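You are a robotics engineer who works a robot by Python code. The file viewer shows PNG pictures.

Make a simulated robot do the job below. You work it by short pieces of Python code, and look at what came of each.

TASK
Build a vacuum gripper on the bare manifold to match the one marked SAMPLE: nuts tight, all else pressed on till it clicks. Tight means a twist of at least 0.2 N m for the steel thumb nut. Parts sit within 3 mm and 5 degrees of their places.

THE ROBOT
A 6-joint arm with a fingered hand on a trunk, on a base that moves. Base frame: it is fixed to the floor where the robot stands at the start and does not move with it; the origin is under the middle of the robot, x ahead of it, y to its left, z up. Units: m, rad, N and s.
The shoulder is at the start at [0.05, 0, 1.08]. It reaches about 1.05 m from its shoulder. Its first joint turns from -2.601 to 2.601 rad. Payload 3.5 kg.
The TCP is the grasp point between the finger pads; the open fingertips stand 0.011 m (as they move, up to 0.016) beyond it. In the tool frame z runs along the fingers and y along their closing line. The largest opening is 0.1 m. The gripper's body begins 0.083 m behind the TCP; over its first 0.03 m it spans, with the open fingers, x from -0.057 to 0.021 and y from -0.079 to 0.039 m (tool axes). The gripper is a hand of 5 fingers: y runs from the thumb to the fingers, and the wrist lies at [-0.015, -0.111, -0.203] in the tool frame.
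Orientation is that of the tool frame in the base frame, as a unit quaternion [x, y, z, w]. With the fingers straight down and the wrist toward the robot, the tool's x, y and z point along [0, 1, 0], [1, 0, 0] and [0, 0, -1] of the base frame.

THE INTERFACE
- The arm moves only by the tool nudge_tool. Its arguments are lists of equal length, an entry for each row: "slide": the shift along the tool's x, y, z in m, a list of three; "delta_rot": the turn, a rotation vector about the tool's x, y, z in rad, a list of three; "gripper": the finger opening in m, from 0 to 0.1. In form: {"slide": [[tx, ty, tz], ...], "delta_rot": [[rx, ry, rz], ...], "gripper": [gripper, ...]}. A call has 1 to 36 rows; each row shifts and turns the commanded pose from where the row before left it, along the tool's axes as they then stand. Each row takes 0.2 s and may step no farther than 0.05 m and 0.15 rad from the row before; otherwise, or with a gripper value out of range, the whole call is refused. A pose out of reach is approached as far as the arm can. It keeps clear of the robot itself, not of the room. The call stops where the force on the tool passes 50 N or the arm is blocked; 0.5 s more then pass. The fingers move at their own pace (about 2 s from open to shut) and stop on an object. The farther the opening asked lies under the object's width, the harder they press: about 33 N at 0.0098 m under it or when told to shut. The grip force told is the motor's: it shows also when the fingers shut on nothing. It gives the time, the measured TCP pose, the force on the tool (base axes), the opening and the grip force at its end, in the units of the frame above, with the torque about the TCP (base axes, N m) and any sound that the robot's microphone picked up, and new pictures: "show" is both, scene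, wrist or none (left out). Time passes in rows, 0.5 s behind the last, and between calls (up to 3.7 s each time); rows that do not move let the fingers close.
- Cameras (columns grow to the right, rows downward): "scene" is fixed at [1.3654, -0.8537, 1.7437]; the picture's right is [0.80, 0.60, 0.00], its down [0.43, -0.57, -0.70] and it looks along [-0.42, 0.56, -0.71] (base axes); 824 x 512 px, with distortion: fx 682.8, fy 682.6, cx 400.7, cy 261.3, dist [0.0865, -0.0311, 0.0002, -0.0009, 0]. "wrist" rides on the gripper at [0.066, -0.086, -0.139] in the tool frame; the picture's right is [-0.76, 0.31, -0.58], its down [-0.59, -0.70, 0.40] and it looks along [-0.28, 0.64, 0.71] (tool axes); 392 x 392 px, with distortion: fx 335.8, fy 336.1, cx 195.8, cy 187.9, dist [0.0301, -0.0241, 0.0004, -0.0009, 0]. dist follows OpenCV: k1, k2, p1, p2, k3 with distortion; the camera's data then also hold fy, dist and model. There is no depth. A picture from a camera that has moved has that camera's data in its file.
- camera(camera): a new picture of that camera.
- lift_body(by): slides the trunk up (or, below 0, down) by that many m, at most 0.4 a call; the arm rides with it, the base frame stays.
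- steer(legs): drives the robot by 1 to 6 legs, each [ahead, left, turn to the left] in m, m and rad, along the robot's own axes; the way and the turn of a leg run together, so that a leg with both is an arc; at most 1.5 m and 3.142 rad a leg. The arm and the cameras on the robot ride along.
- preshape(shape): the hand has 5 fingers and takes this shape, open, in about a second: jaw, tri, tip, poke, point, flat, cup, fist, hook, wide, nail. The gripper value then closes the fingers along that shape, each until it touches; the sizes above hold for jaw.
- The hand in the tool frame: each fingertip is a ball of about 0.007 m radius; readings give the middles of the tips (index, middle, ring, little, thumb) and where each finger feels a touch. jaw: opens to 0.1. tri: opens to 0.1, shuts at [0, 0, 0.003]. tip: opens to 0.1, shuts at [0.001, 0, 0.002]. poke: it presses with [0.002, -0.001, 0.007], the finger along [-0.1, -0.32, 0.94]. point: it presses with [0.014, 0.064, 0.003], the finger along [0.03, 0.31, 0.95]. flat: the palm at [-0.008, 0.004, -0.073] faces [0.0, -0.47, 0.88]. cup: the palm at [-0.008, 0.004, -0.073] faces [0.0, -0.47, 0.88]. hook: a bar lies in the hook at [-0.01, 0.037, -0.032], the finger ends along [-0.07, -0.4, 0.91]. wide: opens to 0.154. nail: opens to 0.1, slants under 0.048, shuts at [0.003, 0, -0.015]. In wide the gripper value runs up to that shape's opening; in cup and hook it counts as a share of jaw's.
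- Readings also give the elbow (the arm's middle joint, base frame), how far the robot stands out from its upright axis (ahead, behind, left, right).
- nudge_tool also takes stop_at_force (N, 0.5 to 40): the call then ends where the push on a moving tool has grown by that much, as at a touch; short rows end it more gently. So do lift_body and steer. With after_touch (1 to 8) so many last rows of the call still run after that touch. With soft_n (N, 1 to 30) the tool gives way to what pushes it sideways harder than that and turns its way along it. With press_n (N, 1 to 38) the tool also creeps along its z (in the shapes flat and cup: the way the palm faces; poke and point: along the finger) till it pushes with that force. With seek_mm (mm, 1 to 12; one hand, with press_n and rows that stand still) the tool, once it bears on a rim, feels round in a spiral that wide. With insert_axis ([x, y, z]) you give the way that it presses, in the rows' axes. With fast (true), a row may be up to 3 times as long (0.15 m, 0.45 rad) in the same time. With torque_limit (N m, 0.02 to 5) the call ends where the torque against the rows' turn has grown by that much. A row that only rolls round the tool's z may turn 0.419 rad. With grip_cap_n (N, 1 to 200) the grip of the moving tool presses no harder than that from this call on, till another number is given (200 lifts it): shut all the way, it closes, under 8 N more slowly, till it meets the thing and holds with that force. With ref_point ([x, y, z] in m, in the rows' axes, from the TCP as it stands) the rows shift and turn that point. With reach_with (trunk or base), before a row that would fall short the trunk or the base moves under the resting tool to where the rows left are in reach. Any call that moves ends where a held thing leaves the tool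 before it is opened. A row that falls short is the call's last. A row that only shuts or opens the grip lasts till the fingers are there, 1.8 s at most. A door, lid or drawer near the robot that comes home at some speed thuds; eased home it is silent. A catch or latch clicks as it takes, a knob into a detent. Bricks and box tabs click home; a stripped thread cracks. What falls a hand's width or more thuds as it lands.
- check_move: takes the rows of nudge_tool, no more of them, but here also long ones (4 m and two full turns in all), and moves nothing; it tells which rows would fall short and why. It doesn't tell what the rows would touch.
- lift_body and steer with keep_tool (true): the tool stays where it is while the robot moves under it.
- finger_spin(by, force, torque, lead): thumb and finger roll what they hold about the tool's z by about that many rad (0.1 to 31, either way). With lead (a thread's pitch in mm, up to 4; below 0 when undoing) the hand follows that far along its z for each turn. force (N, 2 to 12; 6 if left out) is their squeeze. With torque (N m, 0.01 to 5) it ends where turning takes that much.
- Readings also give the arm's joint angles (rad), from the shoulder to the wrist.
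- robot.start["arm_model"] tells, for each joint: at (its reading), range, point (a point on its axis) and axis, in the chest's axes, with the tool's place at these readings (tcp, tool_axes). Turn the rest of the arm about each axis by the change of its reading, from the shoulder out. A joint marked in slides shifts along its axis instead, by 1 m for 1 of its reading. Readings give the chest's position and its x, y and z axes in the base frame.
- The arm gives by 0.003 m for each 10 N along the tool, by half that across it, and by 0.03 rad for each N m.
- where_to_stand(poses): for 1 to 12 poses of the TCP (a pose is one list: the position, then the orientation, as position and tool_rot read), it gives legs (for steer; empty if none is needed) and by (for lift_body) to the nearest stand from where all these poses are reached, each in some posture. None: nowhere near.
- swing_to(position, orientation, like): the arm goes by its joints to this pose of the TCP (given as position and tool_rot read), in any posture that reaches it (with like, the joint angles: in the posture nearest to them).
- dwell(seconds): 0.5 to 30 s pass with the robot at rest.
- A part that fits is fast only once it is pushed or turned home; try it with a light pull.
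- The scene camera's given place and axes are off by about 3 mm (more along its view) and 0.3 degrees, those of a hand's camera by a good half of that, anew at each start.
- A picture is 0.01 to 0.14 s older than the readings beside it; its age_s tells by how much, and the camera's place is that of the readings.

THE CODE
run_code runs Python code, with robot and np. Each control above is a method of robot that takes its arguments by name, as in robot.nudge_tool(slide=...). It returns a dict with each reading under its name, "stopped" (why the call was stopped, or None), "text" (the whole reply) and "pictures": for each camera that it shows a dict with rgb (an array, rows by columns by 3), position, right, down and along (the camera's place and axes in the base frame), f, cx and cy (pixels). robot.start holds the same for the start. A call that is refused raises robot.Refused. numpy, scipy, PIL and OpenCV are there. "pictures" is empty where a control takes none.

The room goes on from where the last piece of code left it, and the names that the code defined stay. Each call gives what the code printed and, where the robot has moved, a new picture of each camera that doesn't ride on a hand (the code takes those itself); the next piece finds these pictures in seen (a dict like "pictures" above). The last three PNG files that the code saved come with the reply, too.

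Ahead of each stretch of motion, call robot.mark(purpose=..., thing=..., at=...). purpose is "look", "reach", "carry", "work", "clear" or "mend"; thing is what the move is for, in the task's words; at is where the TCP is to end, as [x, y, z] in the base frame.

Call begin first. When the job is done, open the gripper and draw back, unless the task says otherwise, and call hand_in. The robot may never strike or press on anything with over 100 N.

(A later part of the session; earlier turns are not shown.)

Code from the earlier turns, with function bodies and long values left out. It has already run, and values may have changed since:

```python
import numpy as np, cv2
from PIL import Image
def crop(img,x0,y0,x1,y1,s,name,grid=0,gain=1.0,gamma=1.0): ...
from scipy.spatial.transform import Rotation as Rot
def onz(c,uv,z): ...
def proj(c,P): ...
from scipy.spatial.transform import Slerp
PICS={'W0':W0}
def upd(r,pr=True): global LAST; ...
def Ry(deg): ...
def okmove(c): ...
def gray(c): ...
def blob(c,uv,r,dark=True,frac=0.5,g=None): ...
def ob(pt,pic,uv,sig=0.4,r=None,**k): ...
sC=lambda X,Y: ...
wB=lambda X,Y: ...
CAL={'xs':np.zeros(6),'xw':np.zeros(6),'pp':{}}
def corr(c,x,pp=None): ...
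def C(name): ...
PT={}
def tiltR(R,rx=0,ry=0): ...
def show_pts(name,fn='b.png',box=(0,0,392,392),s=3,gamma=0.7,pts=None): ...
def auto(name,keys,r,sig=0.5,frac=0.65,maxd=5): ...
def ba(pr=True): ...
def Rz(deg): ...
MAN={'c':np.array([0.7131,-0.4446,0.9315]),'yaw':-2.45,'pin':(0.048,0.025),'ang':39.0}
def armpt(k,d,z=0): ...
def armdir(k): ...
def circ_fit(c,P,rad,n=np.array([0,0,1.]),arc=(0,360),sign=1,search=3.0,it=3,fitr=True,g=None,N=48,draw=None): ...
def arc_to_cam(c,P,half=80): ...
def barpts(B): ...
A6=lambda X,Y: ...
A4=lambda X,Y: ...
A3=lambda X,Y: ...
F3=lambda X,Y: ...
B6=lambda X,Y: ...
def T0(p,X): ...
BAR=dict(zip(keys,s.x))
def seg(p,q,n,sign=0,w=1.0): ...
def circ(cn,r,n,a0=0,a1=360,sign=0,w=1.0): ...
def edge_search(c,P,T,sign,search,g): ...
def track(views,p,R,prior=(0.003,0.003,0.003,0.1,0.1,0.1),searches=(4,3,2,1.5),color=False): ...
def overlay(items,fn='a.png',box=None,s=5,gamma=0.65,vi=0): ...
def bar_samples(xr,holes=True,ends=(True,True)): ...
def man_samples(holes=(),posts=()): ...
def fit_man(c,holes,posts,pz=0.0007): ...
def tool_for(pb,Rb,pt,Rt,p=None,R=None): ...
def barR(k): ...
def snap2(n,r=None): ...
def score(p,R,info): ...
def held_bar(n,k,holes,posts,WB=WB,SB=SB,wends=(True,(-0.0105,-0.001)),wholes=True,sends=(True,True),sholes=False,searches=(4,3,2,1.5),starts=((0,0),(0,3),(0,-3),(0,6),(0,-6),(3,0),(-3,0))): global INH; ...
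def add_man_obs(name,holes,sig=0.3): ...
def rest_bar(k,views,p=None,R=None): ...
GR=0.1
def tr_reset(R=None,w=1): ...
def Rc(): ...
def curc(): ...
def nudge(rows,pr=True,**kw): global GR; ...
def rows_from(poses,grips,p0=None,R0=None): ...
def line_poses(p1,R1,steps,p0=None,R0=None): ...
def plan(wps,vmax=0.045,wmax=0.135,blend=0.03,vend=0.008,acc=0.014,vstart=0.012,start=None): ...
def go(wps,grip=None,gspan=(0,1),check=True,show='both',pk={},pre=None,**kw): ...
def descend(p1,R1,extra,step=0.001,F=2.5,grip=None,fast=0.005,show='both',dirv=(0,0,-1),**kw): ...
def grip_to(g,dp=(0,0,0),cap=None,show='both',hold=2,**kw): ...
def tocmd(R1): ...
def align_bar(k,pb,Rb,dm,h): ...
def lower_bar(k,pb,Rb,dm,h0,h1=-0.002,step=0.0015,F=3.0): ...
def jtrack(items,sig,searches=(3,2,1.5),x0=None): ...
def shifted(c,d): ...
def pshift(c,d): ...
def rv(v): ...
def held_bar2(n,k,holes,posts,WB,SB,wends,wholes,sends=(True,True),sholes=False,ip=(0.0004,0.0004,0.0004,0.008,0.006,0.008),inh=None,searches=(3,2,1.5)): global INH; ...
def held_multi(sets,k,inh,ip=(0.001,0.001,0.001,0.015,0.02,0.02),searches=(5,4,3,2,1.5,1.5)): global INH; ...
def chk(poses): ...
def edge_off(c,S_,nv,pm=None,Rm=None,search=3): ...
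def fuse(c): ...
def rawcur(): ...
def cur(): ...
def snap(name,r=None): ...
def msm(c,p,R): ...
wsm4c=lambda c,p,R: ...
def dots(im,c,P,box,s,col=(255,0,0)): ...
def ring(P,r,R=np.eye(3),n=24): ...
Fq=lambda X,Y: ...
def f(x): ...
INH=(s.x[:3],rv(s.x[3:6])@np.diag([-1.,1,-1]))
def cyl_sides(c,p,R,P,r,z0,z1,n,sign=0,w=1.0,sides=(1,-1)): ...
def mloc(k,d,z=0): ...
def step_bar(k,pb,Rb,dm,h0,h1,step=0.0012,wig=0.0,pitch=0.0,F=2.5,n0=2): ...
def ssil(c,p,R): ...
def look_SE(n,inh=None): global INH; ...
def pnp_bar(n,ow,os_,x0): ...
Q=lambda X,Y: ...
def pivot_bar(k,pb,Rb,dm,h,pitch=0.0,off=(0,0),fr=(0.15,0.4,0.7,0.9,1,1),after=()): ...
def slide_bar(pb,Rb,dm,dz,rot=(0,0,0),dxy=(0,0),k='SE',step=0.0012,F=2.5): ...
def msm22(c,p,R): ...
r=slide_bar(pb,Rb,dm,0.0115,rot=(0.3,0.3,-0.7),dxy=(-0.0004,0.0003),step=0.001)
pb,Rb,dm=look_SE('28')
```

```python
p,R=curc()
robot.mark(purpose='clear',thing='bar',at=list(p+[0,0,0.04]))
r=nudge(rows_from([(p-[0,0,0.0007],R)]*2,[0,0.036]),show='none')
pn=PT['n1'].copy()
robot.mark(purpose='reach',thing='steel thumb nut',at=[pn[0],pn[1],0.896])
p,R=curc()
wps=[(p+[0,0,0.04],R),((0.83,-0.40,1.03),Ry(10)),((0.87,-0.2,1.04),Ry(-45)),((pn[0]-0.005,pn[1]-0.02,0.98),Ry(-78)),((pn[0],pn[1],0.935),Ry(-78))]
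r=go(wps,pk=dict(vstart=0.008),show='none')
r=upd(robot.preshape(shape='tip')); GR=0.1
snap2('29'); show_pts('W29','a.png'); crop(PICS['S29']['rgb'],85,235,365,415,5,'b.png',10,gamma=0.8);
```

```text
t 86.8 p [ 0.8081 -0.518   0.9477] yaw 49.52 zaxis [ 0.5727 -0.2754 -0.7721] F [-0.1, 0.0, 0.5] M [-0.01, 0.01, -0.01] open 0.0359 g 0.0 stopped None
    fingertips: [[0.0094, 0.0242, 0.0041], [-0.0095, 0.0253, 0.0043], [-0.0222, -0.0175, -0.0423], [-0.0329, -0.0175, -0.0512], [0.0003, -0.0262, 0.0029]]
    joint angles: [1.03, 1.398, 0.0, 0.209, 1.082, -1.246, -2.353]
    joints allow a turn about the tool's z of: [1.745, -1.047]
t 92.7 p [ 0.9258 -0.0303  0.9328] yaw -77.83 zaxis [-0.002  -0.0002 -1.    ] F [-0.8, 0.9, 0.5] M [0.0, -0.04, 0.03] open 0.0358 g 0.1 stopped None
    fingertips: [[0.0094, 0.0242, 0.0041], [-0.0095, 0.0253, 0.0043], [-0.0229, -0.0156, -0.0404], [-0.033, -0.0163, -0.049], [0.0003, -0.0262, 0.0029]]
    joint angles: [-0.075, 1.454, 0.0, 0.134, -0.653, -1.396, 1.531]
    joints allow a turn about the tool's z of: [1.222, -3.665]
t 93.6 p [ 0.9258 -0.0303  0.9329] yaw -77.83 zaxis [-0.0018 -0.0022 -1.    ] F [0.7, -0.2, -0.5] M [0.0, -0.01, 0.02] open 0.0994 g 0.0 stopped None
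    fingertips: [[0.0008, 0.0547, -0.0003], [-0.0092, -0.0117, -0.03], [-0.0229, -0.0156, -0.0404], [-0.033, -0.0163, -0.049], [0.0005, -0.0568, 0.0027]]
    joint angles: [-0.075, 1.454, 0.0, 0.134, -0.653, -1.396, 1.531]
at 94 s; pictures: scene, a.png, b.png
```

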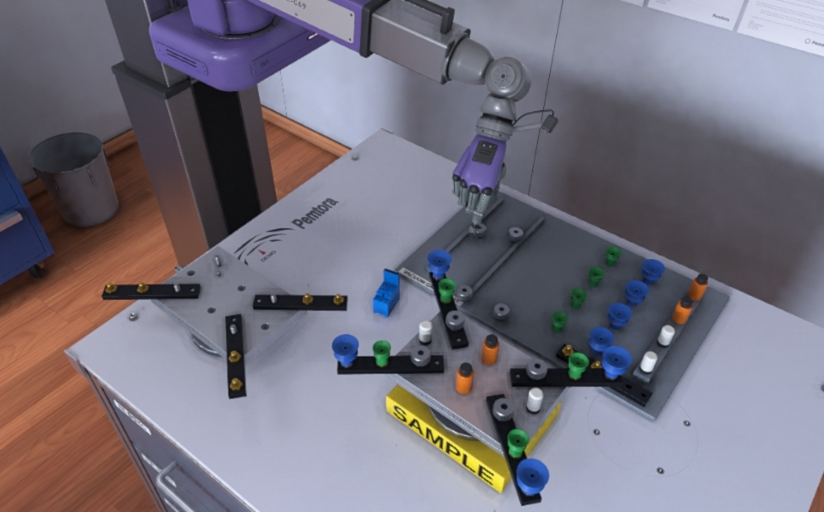

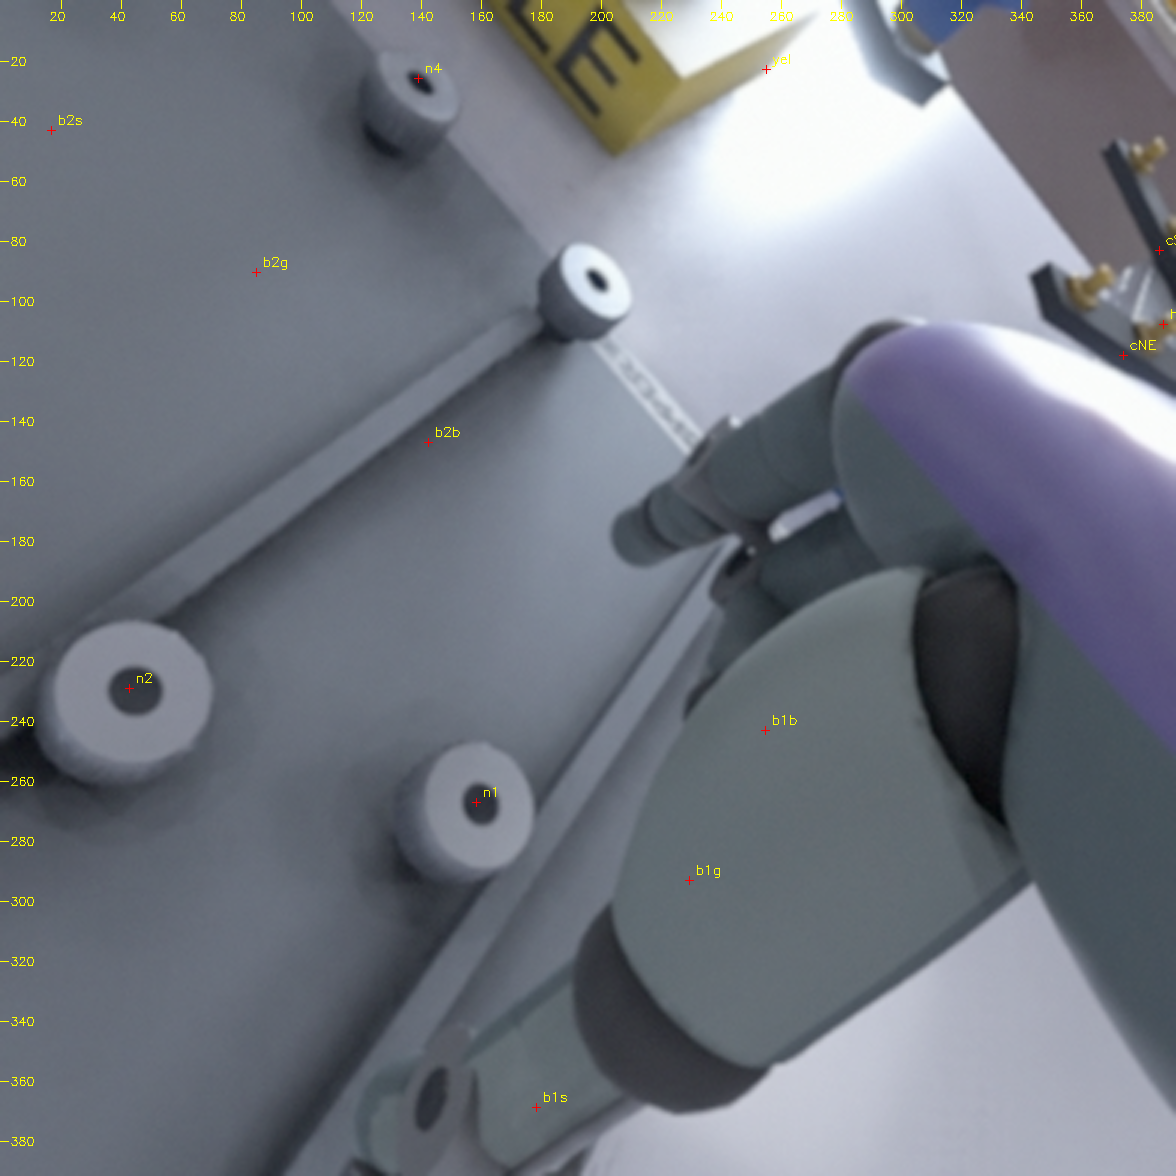

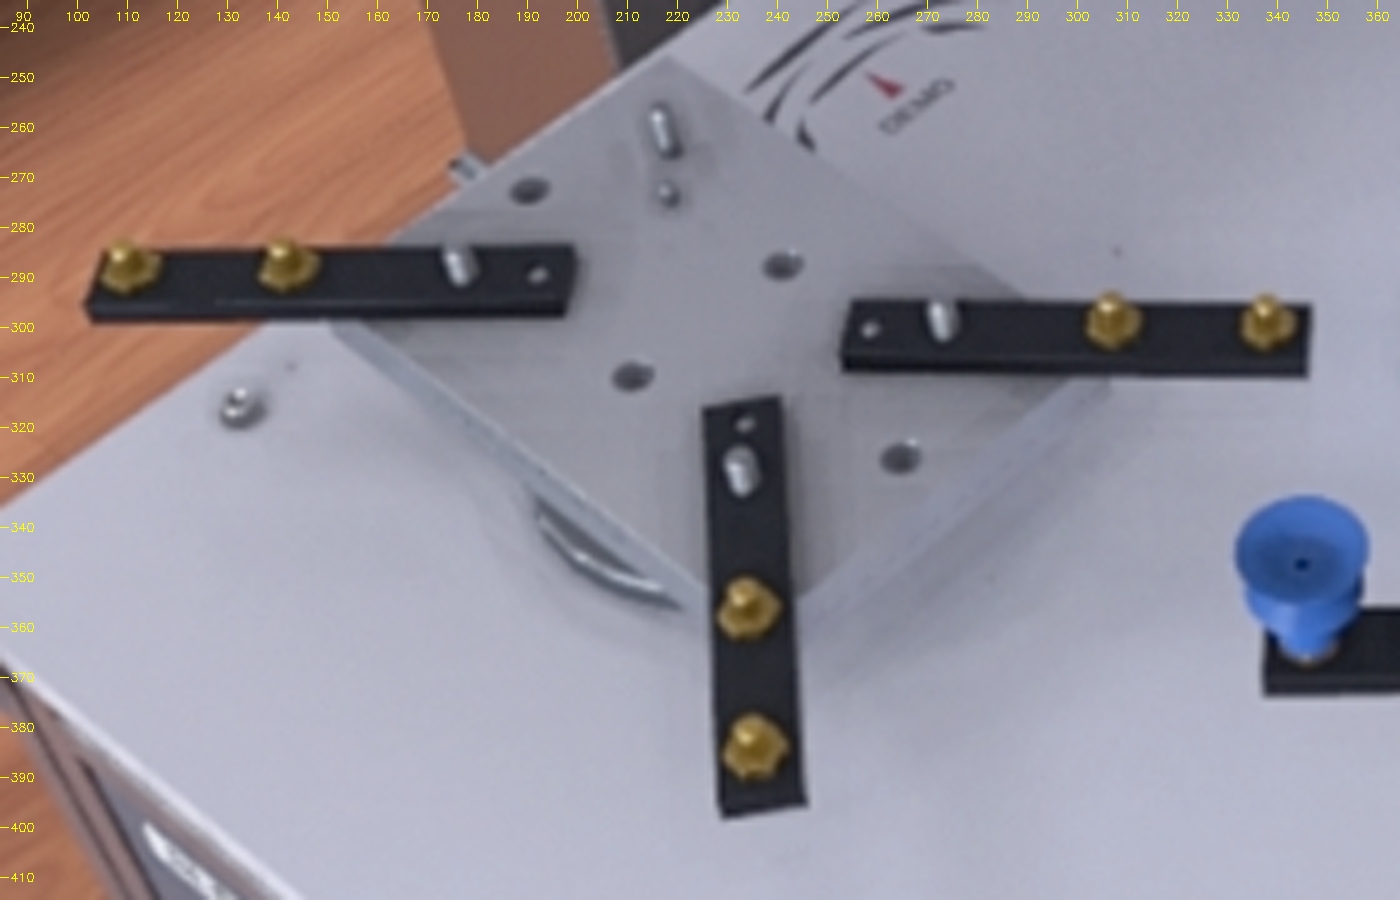

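```python
c=C('W29')
for k,uv in(('n1',(160,267.5)),('n2',(45,230)),('n3',(198.7,92.7)),('n4',(139.7,26.3))):
    P,rad,e=circ_fit(c,onz(c,uv,0.8992),0.0039,search=2); P2,r2,e2=circ_fit(c,P,0.0122,sign=-1,search=2.5); print(k,P,rad,e,P2,r2,e2); ob(k,'W29',proj(c,P)[0],0.35)
ba(['n1','n2','n3','n4']); print(CAL['pp']['W29']*1000)
c=C('W29'); box=(110,5,220,125); im=crop(c['rgb'],*box,9,'a.png',10,gamma=0.7)
for k in('n3','n4'):
    for dz,rr in((0,0.012),(-0.012,0.012),(-0.020,0.0075)): dots(im,c,ring(PT[k]+[0,0,dz],rr,n=40),box,9)
Image.fromarray(im).save('a.png')
c=C('W20'); crop(c['rgb'],290,10,392,120,9,'b.png',10,gamma=0.8);
```

```text
n1 [ 0.9235 -0.0322  0.8992] 0.0040520911470427546 0.06690767322805517 [ 0.9235 -0.0322  0.8992] 0.012095566309738359 0.16849969562609265
n2 [ 0.9827 -0.0019  0.8992] 0.00419143402540786 0.08279839969387284 [ 0.9827 -0.0021  0.8992] 0.012090340942924972 0.18899014389233124
n3 [ 0.9869 -0.1771  0.8992] 0.0036526388823886037 0.14034951623726166 [ 0.9869 -0.1768  0.8992] 0.01213499930269276 0.1893942125999099
n4 [ 1.0574 -0.1756  0.8992] 0.0037443733046631854 0.1269192822834113 [ 1.0573 -0.1752  0.8992] 0.011933353331683931 0.2104811083809598
n1 [ 0.9241 -0.032   0.8991] [0.4 0.4 1. ]
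n2 [ 0.9833 -0.0016  0.8994] [0.5 0.4 1. ]
n4 [ 1.0584 -0.176   0.899 ] [0.5 0.5 1. ]
n3 [ 0.9875 -0.1772  0.8991] [0.5 0.5 1. ]
xs [ 0.4 -0.2  1.9  2.1  1.9  2.1] xw [-0.2  1.5  2.3  0.6  0.   1.9] sd [0.7 0.6 0.8 1.4 1.5 1.7] cost 18.1
W6 [-0.5 -0.2 -0.1 -0.   0.1  0.2]
W7 [ 0.3  0.2 -0.3  0.   0.1  0.1]
W8 [-0.2  0.1 -0.1 -0.   0.  -0.1]
W9 [ 0.2 -0.5  0.3  0.  -0.1 -0.2]
[ 0.6468  0.1689  0.1657 -0.1517 -0.2071  0.1443]
at 94 s; pictures: a.png, b.png
```

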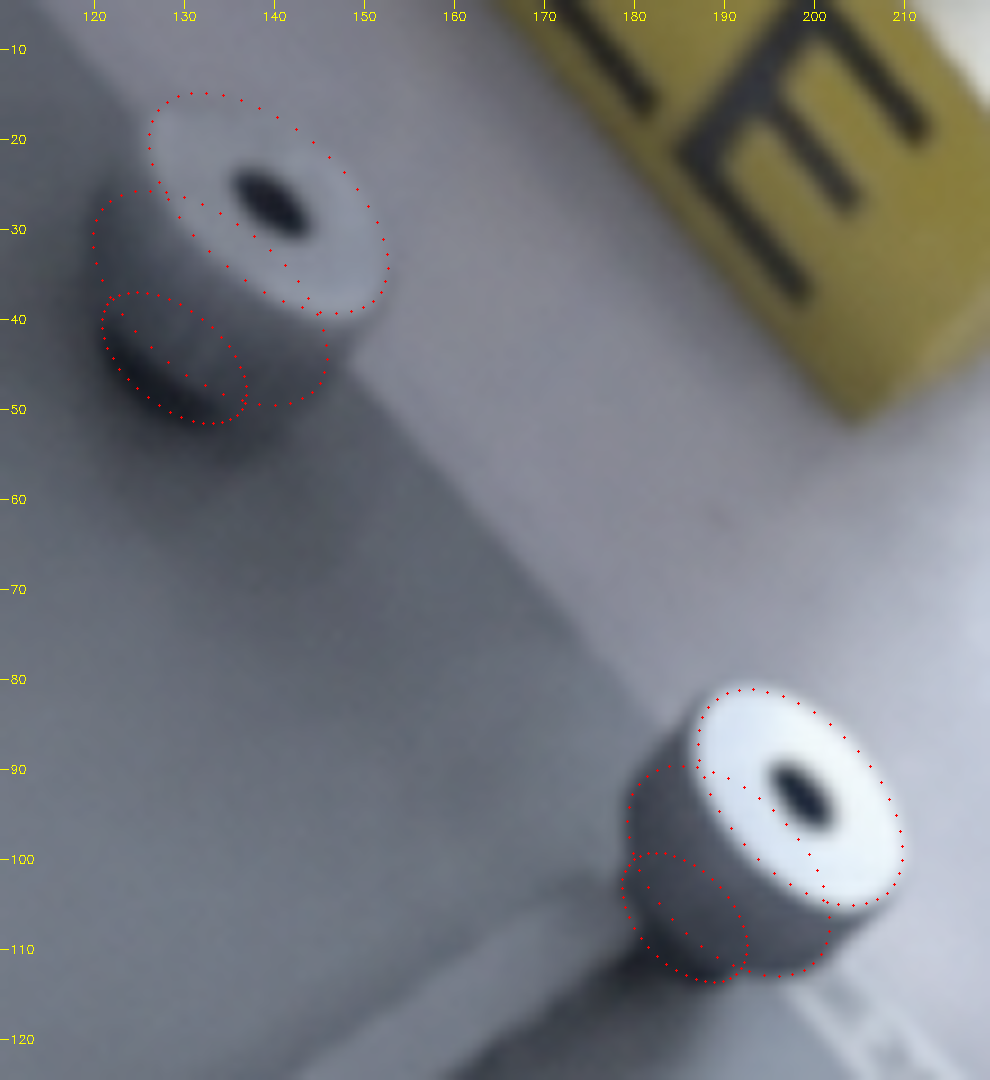

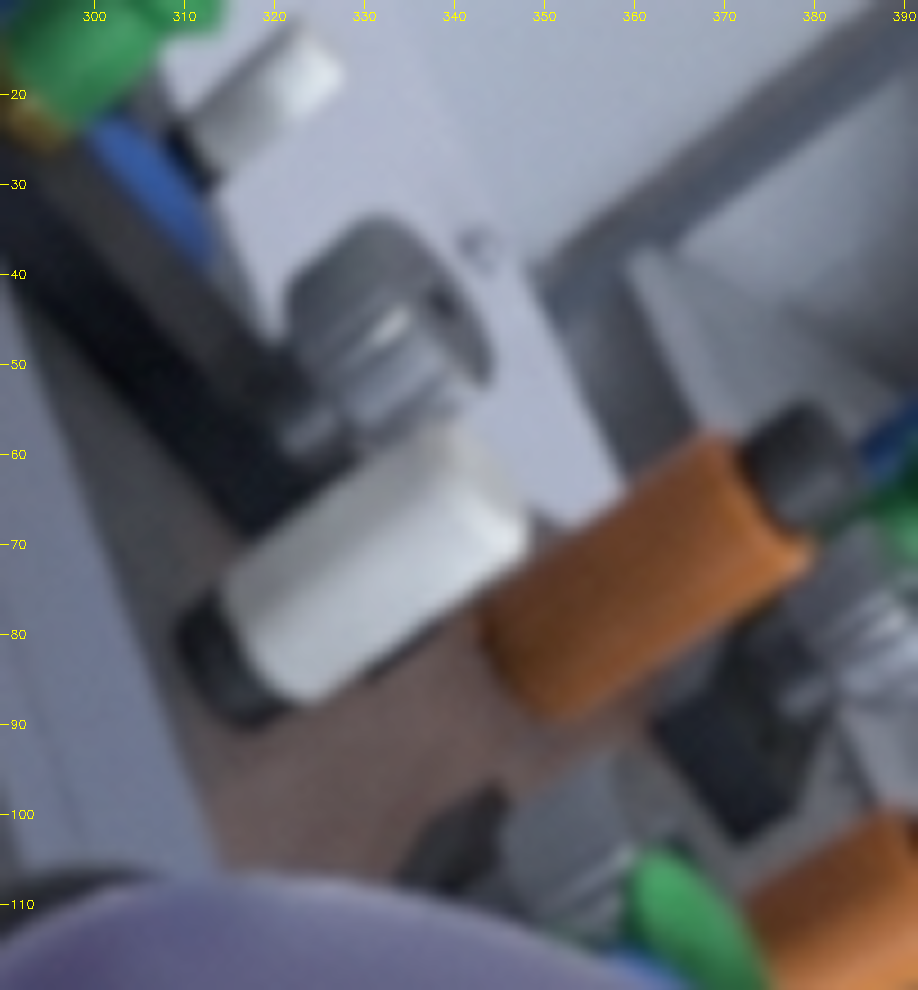

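```python
def lower_to(p1,R1,grip,F=3,step=0.0045,last=(0.003,0.002),**kw):
    p0,R0=curc(); p1=np.array(p1,float); h=p0[2]-p1[2]; n=max(1,int(np.ceil((h-sum(last))/step))); dz=[(h-sum(last))/n]*n+list(last); k=max(1,(2*n)//3)
    sl=Slerp([0,1],Rot.from_matrix([R0,R1])); poses=[]; gs=[]
    for i,z in enumerate(np.cumsum(dz)):
        a=min(1,(i+1)/k); q=p0+(p1-p0)*a; q[2]=p0[2]-z; poses.append((q,sl(a).as_matrix())); gs.append(GR+(grip-GR)*min(1,(i+1)/max(1,k-2)))
    if F: kw['stop_at_force']=F
    return nudge(rows_from(poses,gs),show='both',**kw)
Rg=Ry(-78); pg=PT['n1']+[0,0,-0.0022]-Rg@[0.0007,-0.0005,0]-CAL['pp']['W29'][:3]
r=lower_to(pg,Rg,0.036)
snap2('30',r); show_pts('W30','a.png',box=(110,150,290,350),s=5)
c=C('W30'); P,rad,e=circ_fit(c,PT['n1'],0.004,search=3); p,R=cur(); print('nut in tool',R.T@(P-p)*1000,rad,e)
```

```text
t 96.0 p [ 0.9231 -0.0334  0.8964] yaw -77.83 zaxis [-0.0018 -0.0022 -1.    ] F [0.5, -0.7, -0.4] M [0.01, -0.02, -0.01] open 0.0354 g 0.2 stopped None
    fingertips: [[0.0006, 0.0245, 0.0039], [-0.0093, -0.0116, -0.0324], [-0.0229, -0.0156, -0.0404], [-0.033, -0.0163, -0.049], [0.0004, -0.0262, 0.0033]]
    joint angles: [-0.072, 1.395, 0.0, 0.136, -0.66, -1.347, 1.562]
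    joints allow a turn about the tool's z of: [1.396, -3.84]
nut in tool [ 1.2569 -1.7007 -2.3679] 0.00415449160828244 0.13111567532027626
at 96 s; pictures: scene, a.png
```

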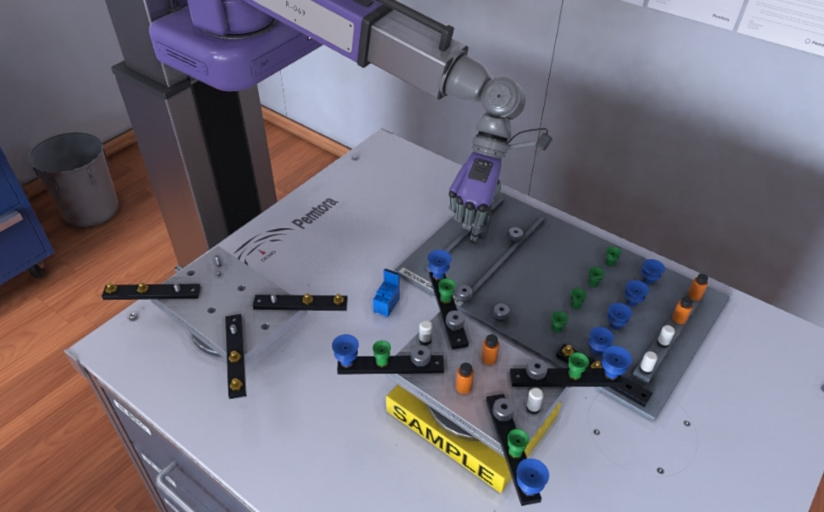

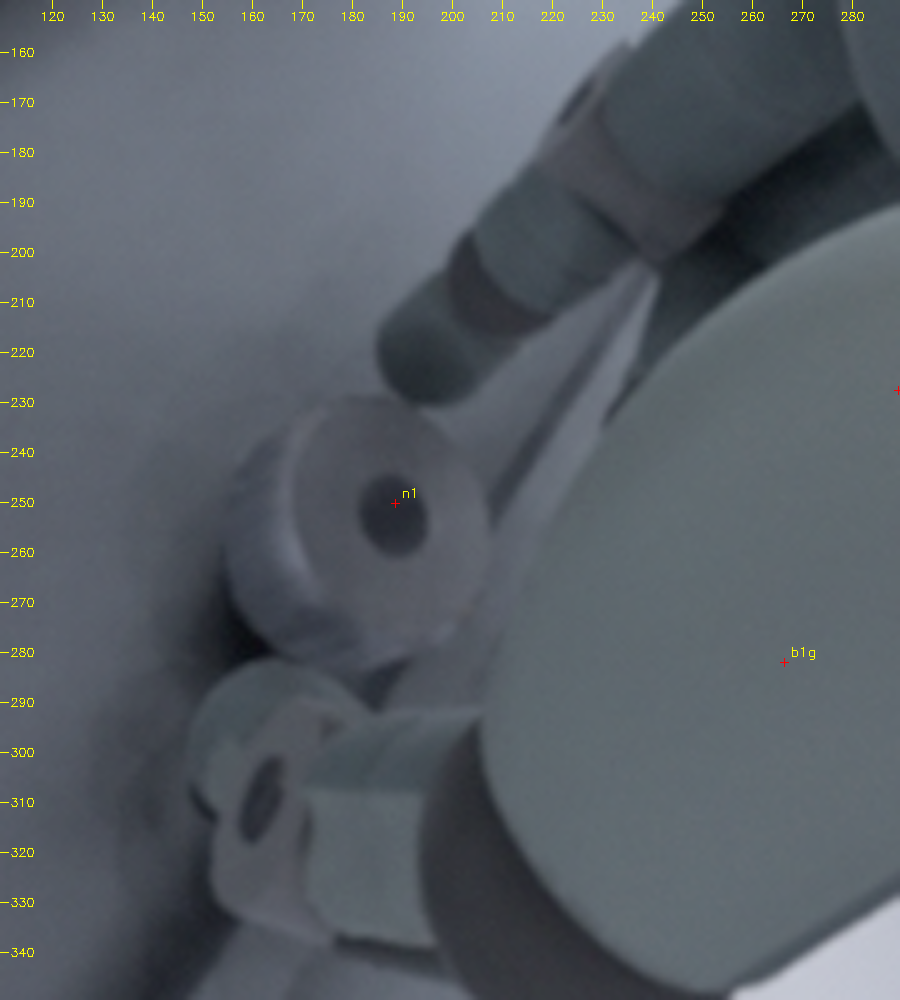

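```python
p,R=cur()
r=grip_to(0.0,R@[0.0006,-0.001,0],cap=15,hold=4)
snap2('31',r)
def nut_samples(c,p,R):
    return circ((0,0,0),0.00412,28,sign=1)+circ((0,0,0),0.0121,36,w=0.6)
def nut_in_hand(n,z=None,fn='a.png',guess=(0.0007,-0.0005)):
    c=C(PICS['W'+n]); p,R=PICS['W'+n]['tcp'],PICS['W'+n]['Rt']
    P=p+R@[guess[0],guess[1],z]; P,rad,e=circ_fit(c,P,0.00412,n=-R[:,2],search=5,it=4)
    P2,r2,e2=circ_fit(c,P,0.0121,n=-R[:,2],sign=0,search=2)
    print('hole',np.round(R.T@(P-p)*1000,2),'r %.2f e %.2f'%(rad*1000,e),'rim',np.round(R.T@(P2-p)*1000,2),'r %.2f e %.2f'%(r2*1000,e2))
    box=(130,190,240,310); im=crop(c['rgb'],*box,8,fn,10,gamma=0.6); Rn=R@np.diag([1.,-1,-1])
    for dz,rr in((0,0.0041),(0,0.0121),(-0.012,0.0125),(-0.02,0.0075)): dots(im,c,ring(P+Rn@[0,0,dz],rr,Rn,n=40),box,8)
    Image.fromarray(im).save(fn); return R.T@(P-p)
NH=nut_in_hand('31',-0.0024)
```

```text
t 97.7 p [ 0.924  -0.0322  0.8975] yaw -77.83 zaxis [-0.002  -0.0002 -1.    ] F [-0.6, -0.4, -0.1] M [0.01, 0.02, 0.0] open 0.0192 g 15.6 stopped None
    mean force: [0.0, 0.39, -0.18]
    fingertips: [[0.0018, 0.0169, 0.0041], [-0.0075, -0.0154, -0.0423], [-0.0234, -0.019, -0.0494], [-0.0315, -0.018, -0.0591], [0.0, -0.0171, 0.0012]]
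    touch: [[0.0012, 0.0135, 0.0036], -, -, -, [0.0011, -0.0129, 0.0026]]
    joint angles: [-0.072, 1.395, 0.0, 0.136, -0.66, -1.349, 1.564]
    joints allow a turn about the tool's z of: [1.396, -3.84]
hole [ 1.15 -0.09 -2.4 ] r 4.05 e 0.13 rim [ 1.13 -0.07 -2.4 ] r 11.80 e 0.40
at 98 s; pictures: scene, a.png
```

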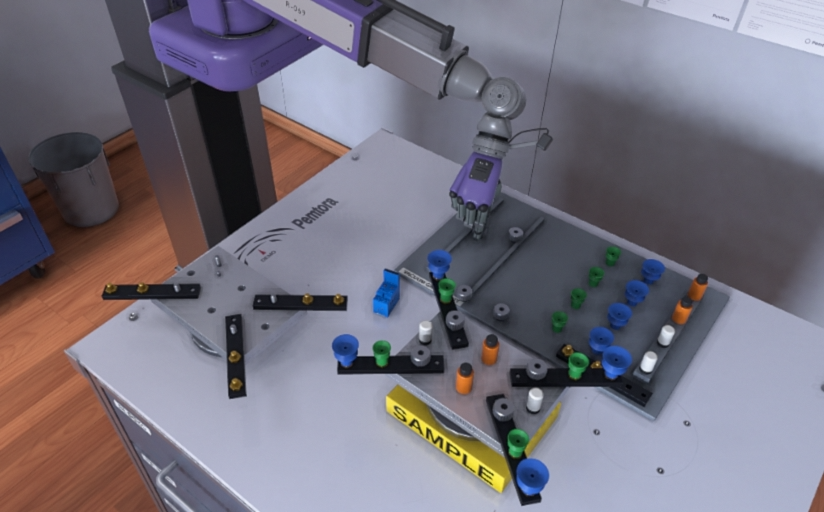

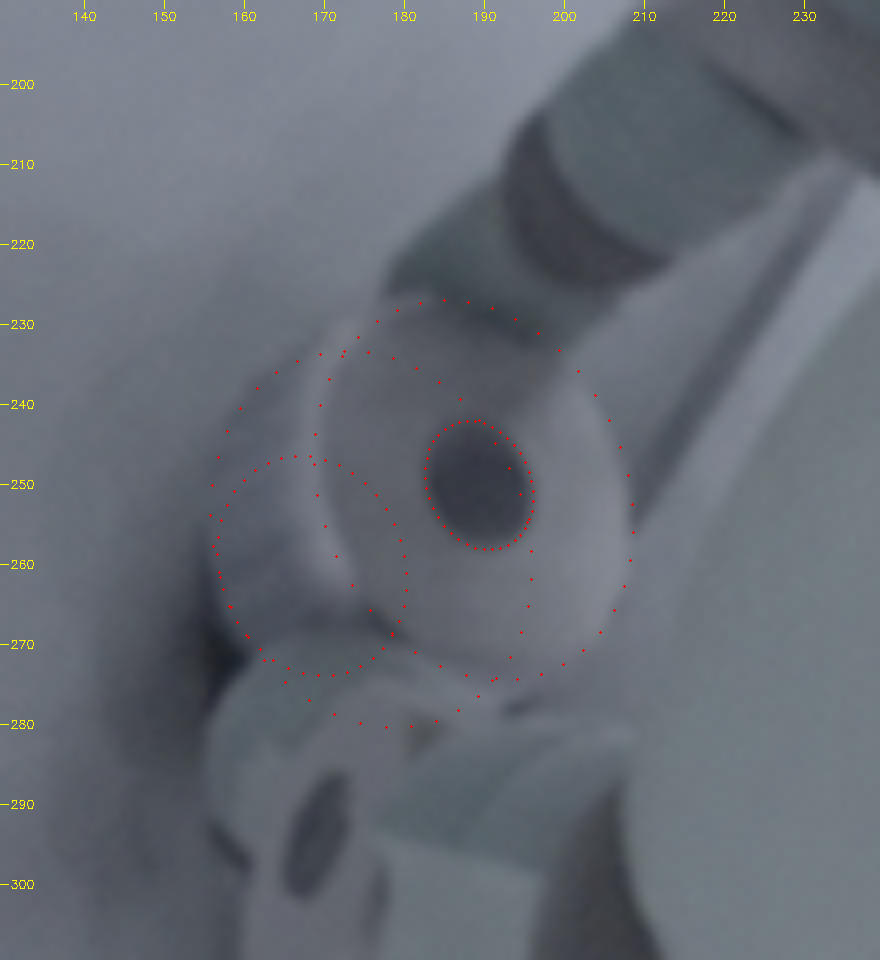

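```python
H=np.array([PT[k] for k in('hW','hE','hN','hS')]); cen=H.mean(0); v=H[1]-H[0]; yw=np.degrees(np.arctan2(v[1],v[0])); print(cen,yw); MAN.update(c=cen.copy(),yaw=yw)
STH=0.0228
R1=Ry(-56); p1=armpt('SW',0.0228,STH+0.005+0.020)-R1@NH; print(p1)
robot.mark(purpose='carry',thing='steel thumb nut',at=list(p1-[0,0,0.005]))
p,R=curc()
r=go([(p+[0,0,0.06],R),((0.85,-0.2,1.02),Ry(-68)),(p1+[0.025,0.03,0.045],R1),(p1,R1)],pk=dict(vstart=0.005,vend=0.005,acc=0.012))
snap2('32',r); NH2=nut_in_hand('32',-0.0024); crop(PICS['S32']['rgb'],150,245,210,305,16,'b.png',10,gamma=0.8); show_pts('W32','c.png')
```

```text
[ 0.7138 -0.4449  0.9321] -2.557905865555426
[ 0.6449 -0.4825  0.9775]
t 102.6 p [ 0.6442 -0.483   0.9792] yaw -56.03 zaxis [ 0.0006 -0.0019 -1.    ] F [-0.5, -0.8, -0.4] M [-0.04, -0.02, -0.05] open 0.0186 g 15.1 stopped None
    fingertips: [[0.0018, 0.0169, 0.0041], [-0.0081, -0.0155, -0.0487], [-0.0228, -0.0193, -0.0551], [-0.0326, -0.0165, -0.0614], [0.0023, -0.0179, 0.0033]]
    touch: [[0.0016, 0.013, 0.0037], -, -, -, [0.0034, -0.0137, 0.0025]]
    joint angles: [0.974, 1.52, 0.0, 0.037, -0.007, -0.873, 0.007]
    joints allow a turn about the tool's z of: [2.269, -2.269]
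hole [ 2.66 -0.31 -2.4 ] r 3.99 e 0.18 rim [ 2.22 -0.65 -2.4 ] r 11.47 e 0.31
at 103 s; pictures: scene, a.png, b.png, c.png
```

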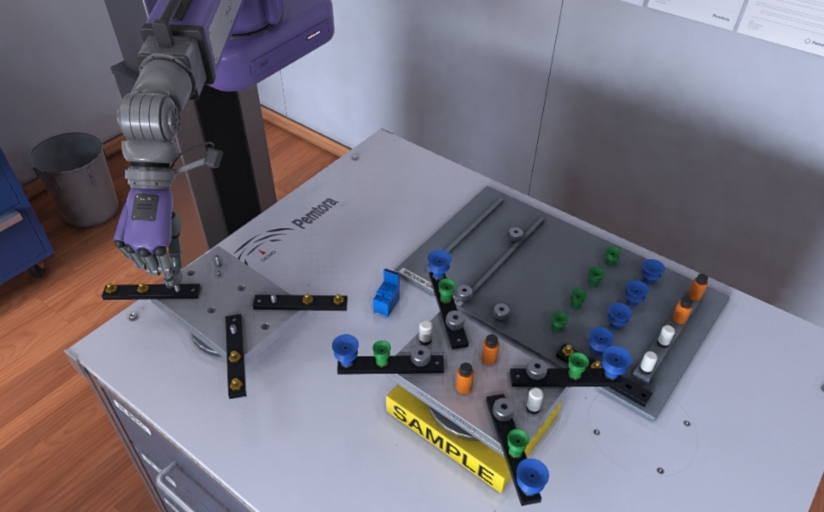

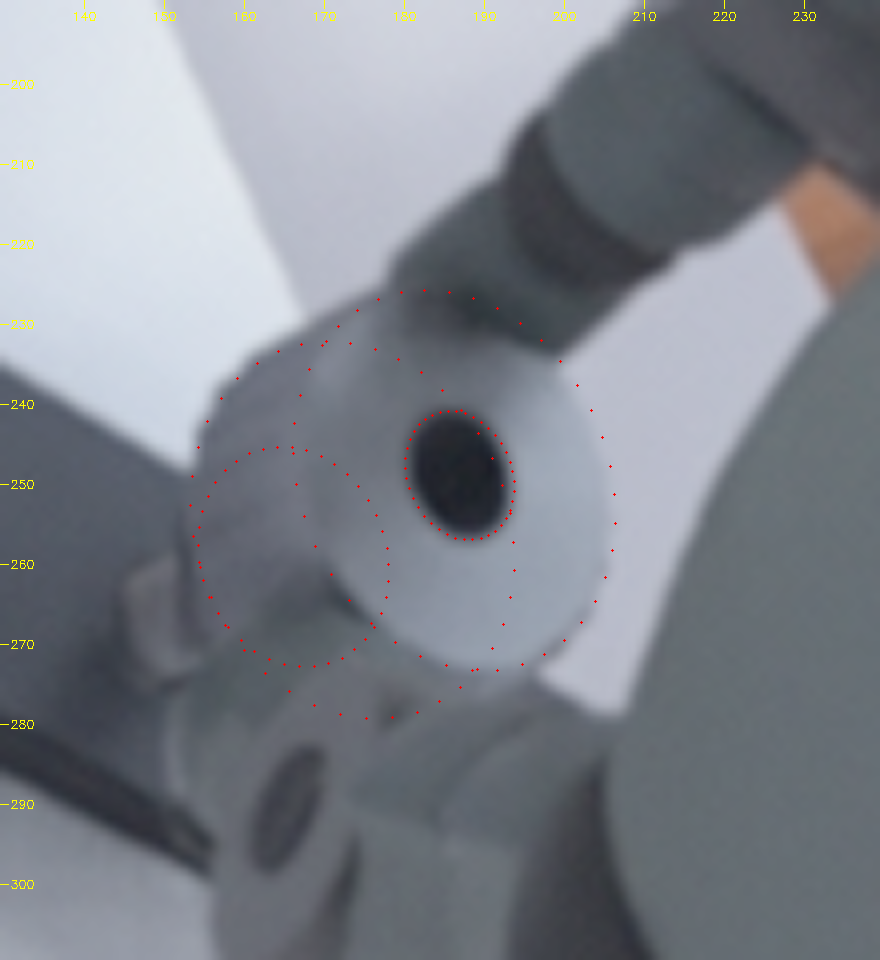

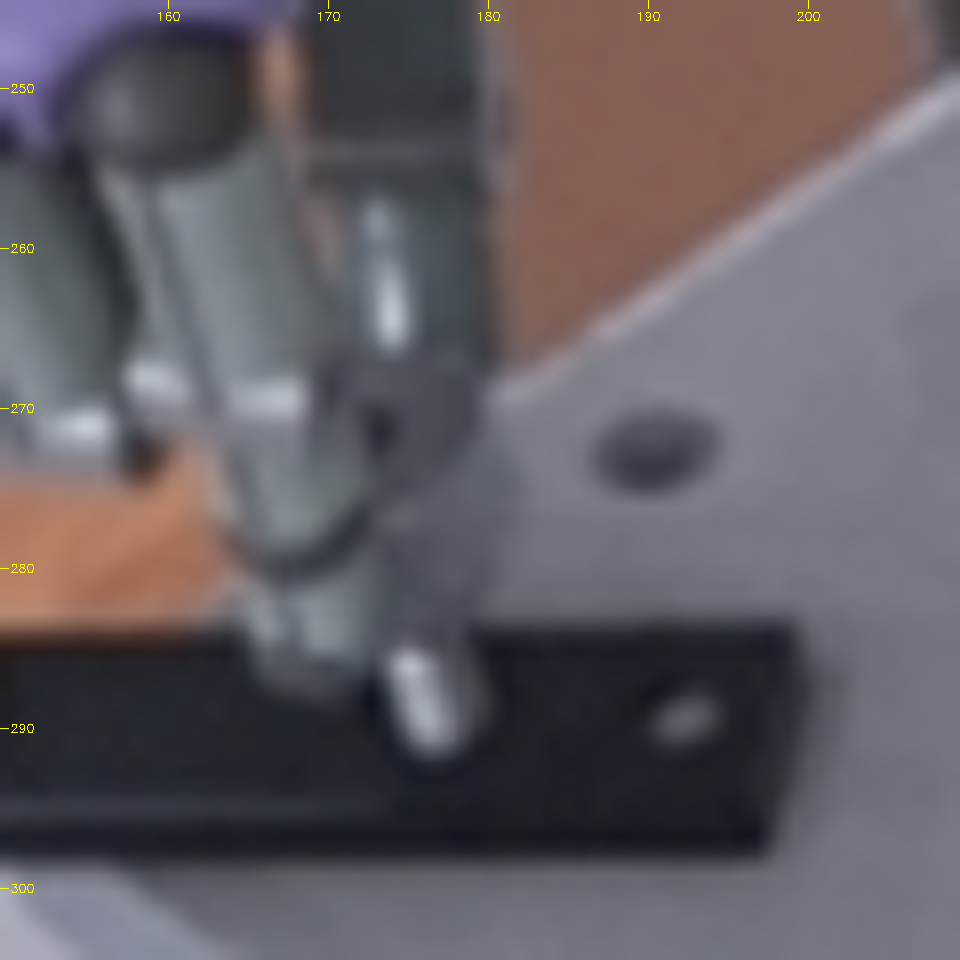

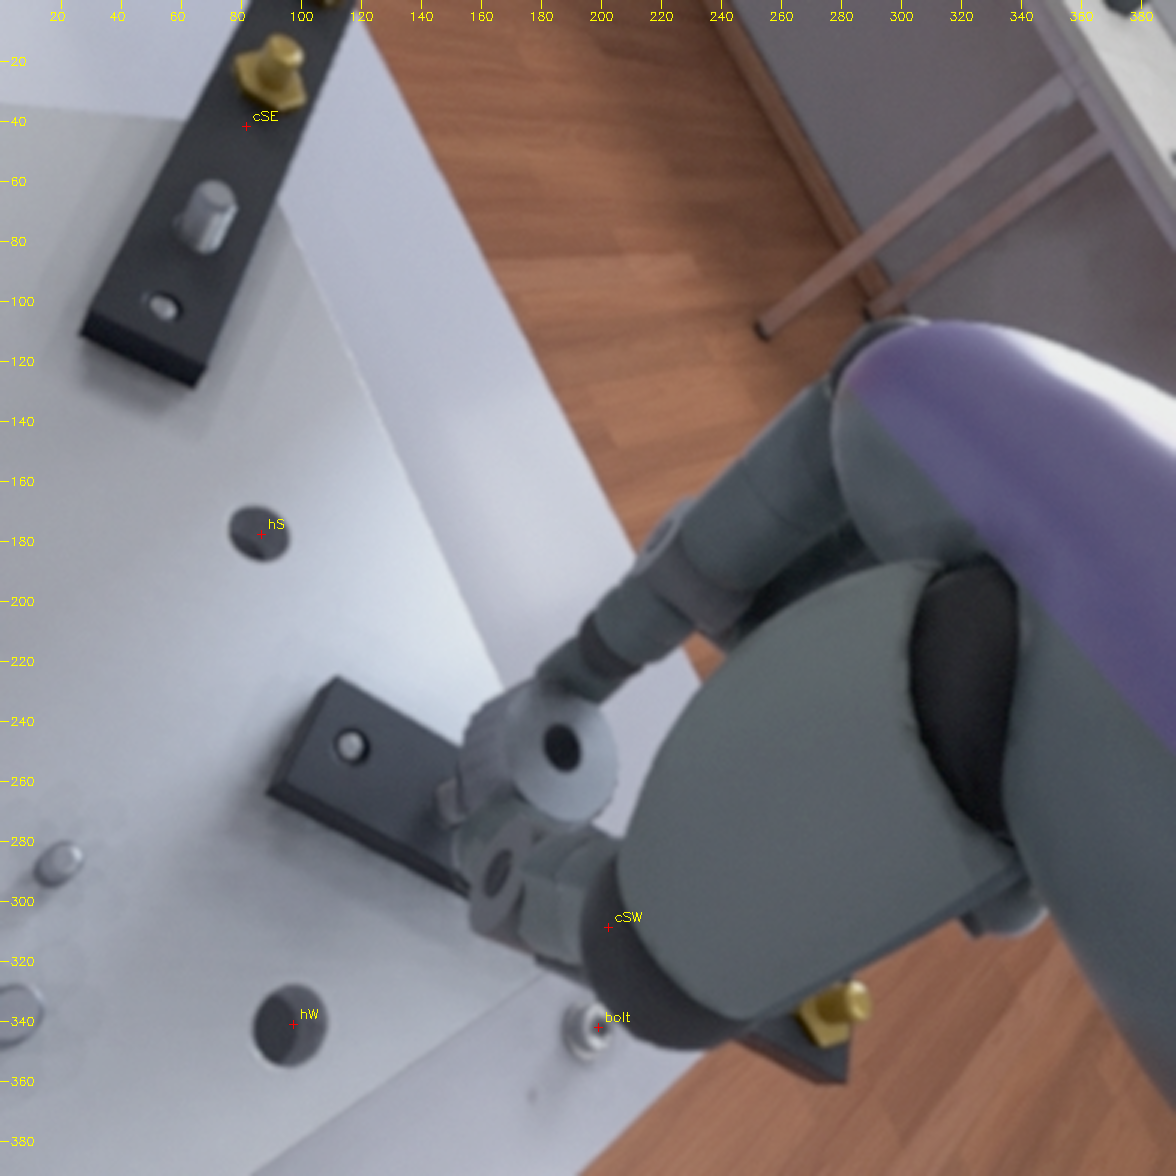

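```python
NUT=dict(R=0.0128,hk=0.012)
def camaz(c,p,R,P=(0,0,0)): v=R.T@(c['position']-p)-np.array(P); return np.degrees(np.arctan2(v[1],v[0]))
for n,k in(('W29','n1'),('W29','n2'),('W30','n1')):
    c=C(n); P,rad,e=circ_fit(c,PT[k],0.0041,search=3); a=camaz(c,P,np.eye(3))
    print(n,k,'hole r',round(rad*1000,2))
    for lab,S_ in(('bottom arc',circ((0,0,-0.012),0.0128,9,a-70,a+70)),('far rim',circ((0,0,0),0.0121,9,a+110,a+250))):
        print('  ',lab,[float(edge_off(c,[s_],np.array([s_[0][0],s_[0][1],0])/np.hypot(*s_[0][:2]),P,np.eye(3),2.5)[0]) for s_ in S_])
    S_=cyl_sides(c,P,np.eye(3),np.zeros(3),0.0128,-0.011,-0.002,4)
    print('   sides',[float(edge_off(c,[s_],np.array([s_[0][0],s_[0][1],0])/np.hypot(*s_[0][:2]),P,np.eye(3),2.5)[0]) for s_ in S_])
```

```text
W29 n1 hole r 4.05
   bottom arc [-0.1, 0.9, 0.4, -1.2, 0.0, 0.1, 0.1, 0.1, -1.2]
   far rim [0.0, 0.0, -0.1, 0.1, 0.0, 0.0, 0.1, -0.1, 0.3]
   sides [0.3, 0.4, 0.2, -0.7, 0.7, -1.5, -1.4, -0.9]
W29 n2 hole r 4.19
   bottom arc [-0.6, -0.3, 0.1, 0.1, 0.0, 0.0, -0.4, -0.4, -1.3]
   far rim [-0.1, 0.2, 0.1, 0.0, 0.3, 0.2, 0.1, 0.0, 0.0]
   sides [-1.3, -1.3, -1.1, -0.5, -1.2, -1.1, -1.1, -1.0]
W30 n1 hole r 4.16
   bottom arc [0.0, 0.3, 1.3, -0.3, 0.2, 0.4, 0.1, 0.4, 0.8]
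   far rim [-0.3, -0.2, -0.4, 0.1, -0.3, 0.3, 0.0, 1.0, 1.4]
   sides [0.3, 0.3, 0.3, 0.2, 0.6, -0.6, 0.5, 0.3]
at 103 s; pictures: none, as the robot has not moved
```

```python
def nut_sm(c,p,R):
    a=camaz(c,p,R); S_=circ((0,0,0),0.0041,24,sign=1)+circ((0,0,0),0.0121,14,a+165,a+275,w=0.8)+circ((0,0,-0.012),0.0129,12,a+5,a+80,w=0.8)
    return S_+cyl_sides(c,p,R,np.zeros(3),0.0129,-0.011,-0.003,6,sides=(1,),w=0.8)
def held_round(n,sm,inh,target,msm_=None,ssm_=None,ip=(0.002,0.002,0.0006,0.04,0.04),L=0.02,searches=(4,3,2,1.5),color=False,box=(120,190,240,310),extra=None,rings=()):
    """inh=(top centre in tool, R in tool); returns top centre, R, dm"""
    cw=C(PICS['W'+n]); p,R=PICS['W'+n]['tcp'],PICS['W'+n]['Rt']
    bp=lambda x:(p+x[5:8]+R@(inh[0]+x[:3]),R@rv([x[3],x[4],0])@inh[1]); cam=lambda x:shifted(cw,x[5:8])
    items=[dict(cam=cam,pose=bp,sm=sm,w=0.5,color=color)]
    if msm_: items.append(dict(cam=cam,pose=lambda x:(MAN['c'],Rz(MAN['yaw'])),sm=msm_,w=0.3))
    if extra: items.append(dict(cam=cam,**extra))
    if ssm_: cs=C('S'+n); items.append(dict(cam=lambda x:cs,pose=bp,sm=ssm_,w=0.5,color=color))
    x,sd,o=jtrack(items,list(ip)+[0.0005]*3,searches); pb,Rb=bp(x); new=(inh[0]+x[:3],rv([x[3],x[4],0])@inh[1])
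    print('hand offset',np.round(x[5:]*1000,1),'in hand',np.round(new[0]*1000,1),'tilt in hand',np.round(np.degrees(Rot.from_matrix(new[1]@np.diag([1.,-1,-1])).as_rotvec()),1),'sd',np.round(sd[:5]*1000,1))
    print('lower end - target mm',np.round((pb+Rb@[0,0,-L]-target)*1000,2),'axis',np.round(Rb[:,2],3))
    s=int(1000//(box[3]-box[1])); im=overlay([o[0]],'a.png',box=box,s=s); c=cam(x)
    for P,rr in rings: dots(im,c,ring(P,rr,n=30),box,s,(0,255,0))
    dots(im,c,ring(pb+Rb@[0,0,-L],0.004,Rb,n=30),box,s,(255,255,0)); Image.fromarray(im).save('a.png')
    if msm_ or extra: overlay(o[1:len(o)-(1 if ssm_ else 0)],'b.png')
    if ssm_: overlay([o[-1]],'c.png')
    return pb,Rb,-x[5:8],new
UP=np.diag([1.,-1,-1])
def stud_rings(k): return [(armpt(k,0.0228,0.01),0.004),(armpt(k,0.0228,STH),0.003)]
pb,Rb,dm,NH=held_round('32',nut_sm,(NH2,UP),armpt('SW',0.0228,STH),man_samples(['hW','hS']),rings=stud_rings('SW'))
```

```text
hand offset [-0.1 -0.3 -0.1] in hand [ 2.7 -0.3 -2.4] tilt in hand [1.7 0.8 0. ] sd [ 0.3  0.4  0.6 27.9 30.8]
lower end - target mm [0.41 1.48 7.08] axis [ 0.005 -0.031  0.999]
at 103 s; pictures: a.png, b.png
```

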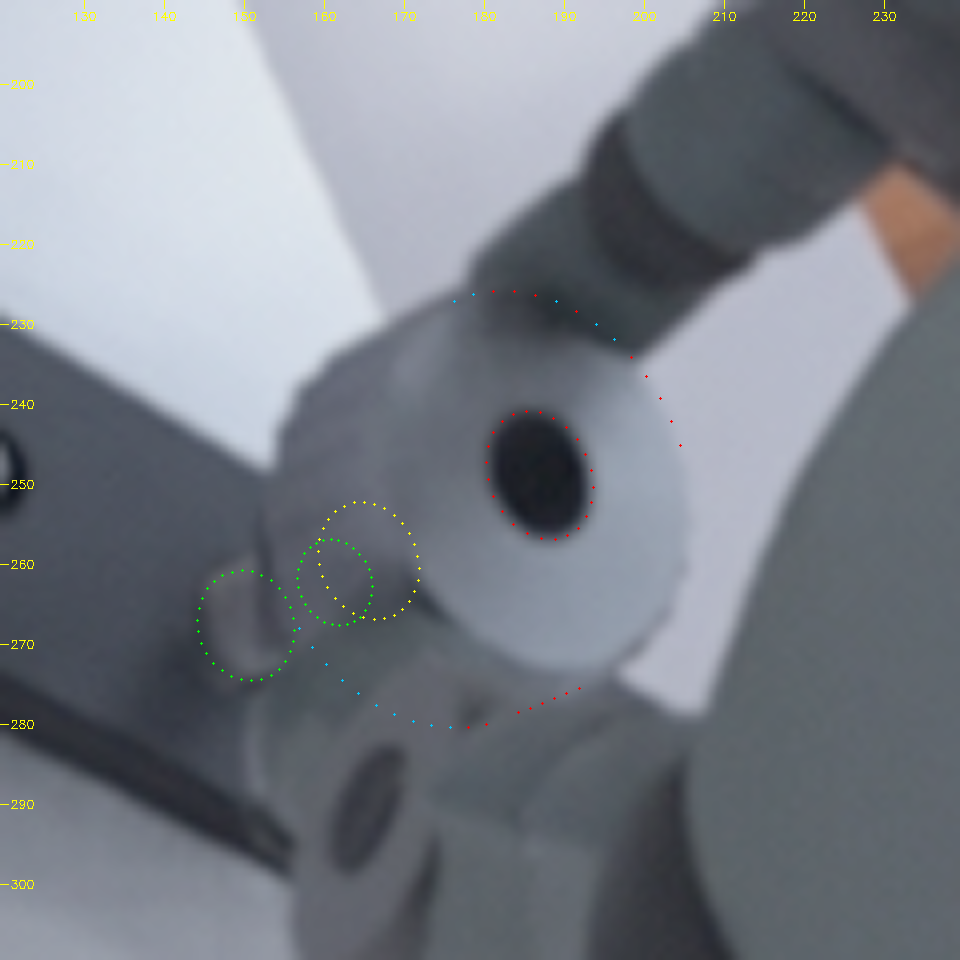

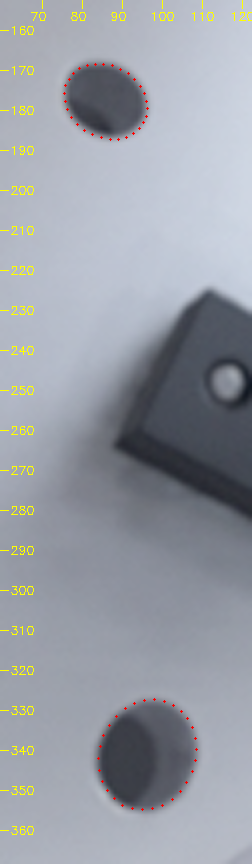

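```python
def nut_sm(c,p,R):
    a=camaz(c,p,R); S_=circ((0,0,0),0.0041,24,sign=1)+circ((0,0,0),0.0121,16,a+95,a+205,w=0.8)+circ((0,0,-0.012),0.0129,12,a-85,a-15,w=0.8)
    return S_+cyl_sides(c,p,R,np.zeros(3),0.0129,-0.011,-0.003,6,sides=(-1,),w=0.8)
pb,Rb,dm,NH=held_round('32',nut_sm,(NH2,UP),armpt('SW',0.0228,STH),man_samples(['hW','hS']),rings=stud_rings('SW'))
```

```text
hand offset [-0.1 -0.3 -0.1] in hand [ 2.6 -0.2 -2.3] tilt in hand [1.4 1.2 0. ] sd [ 0.3  0.4  0.6 28.7 23.4]
lower end - target mm [0.61 1.36 6.99] axis [-0.004 -0.03   1.   ]
at 103 s; pictures: a.png, b.png
```

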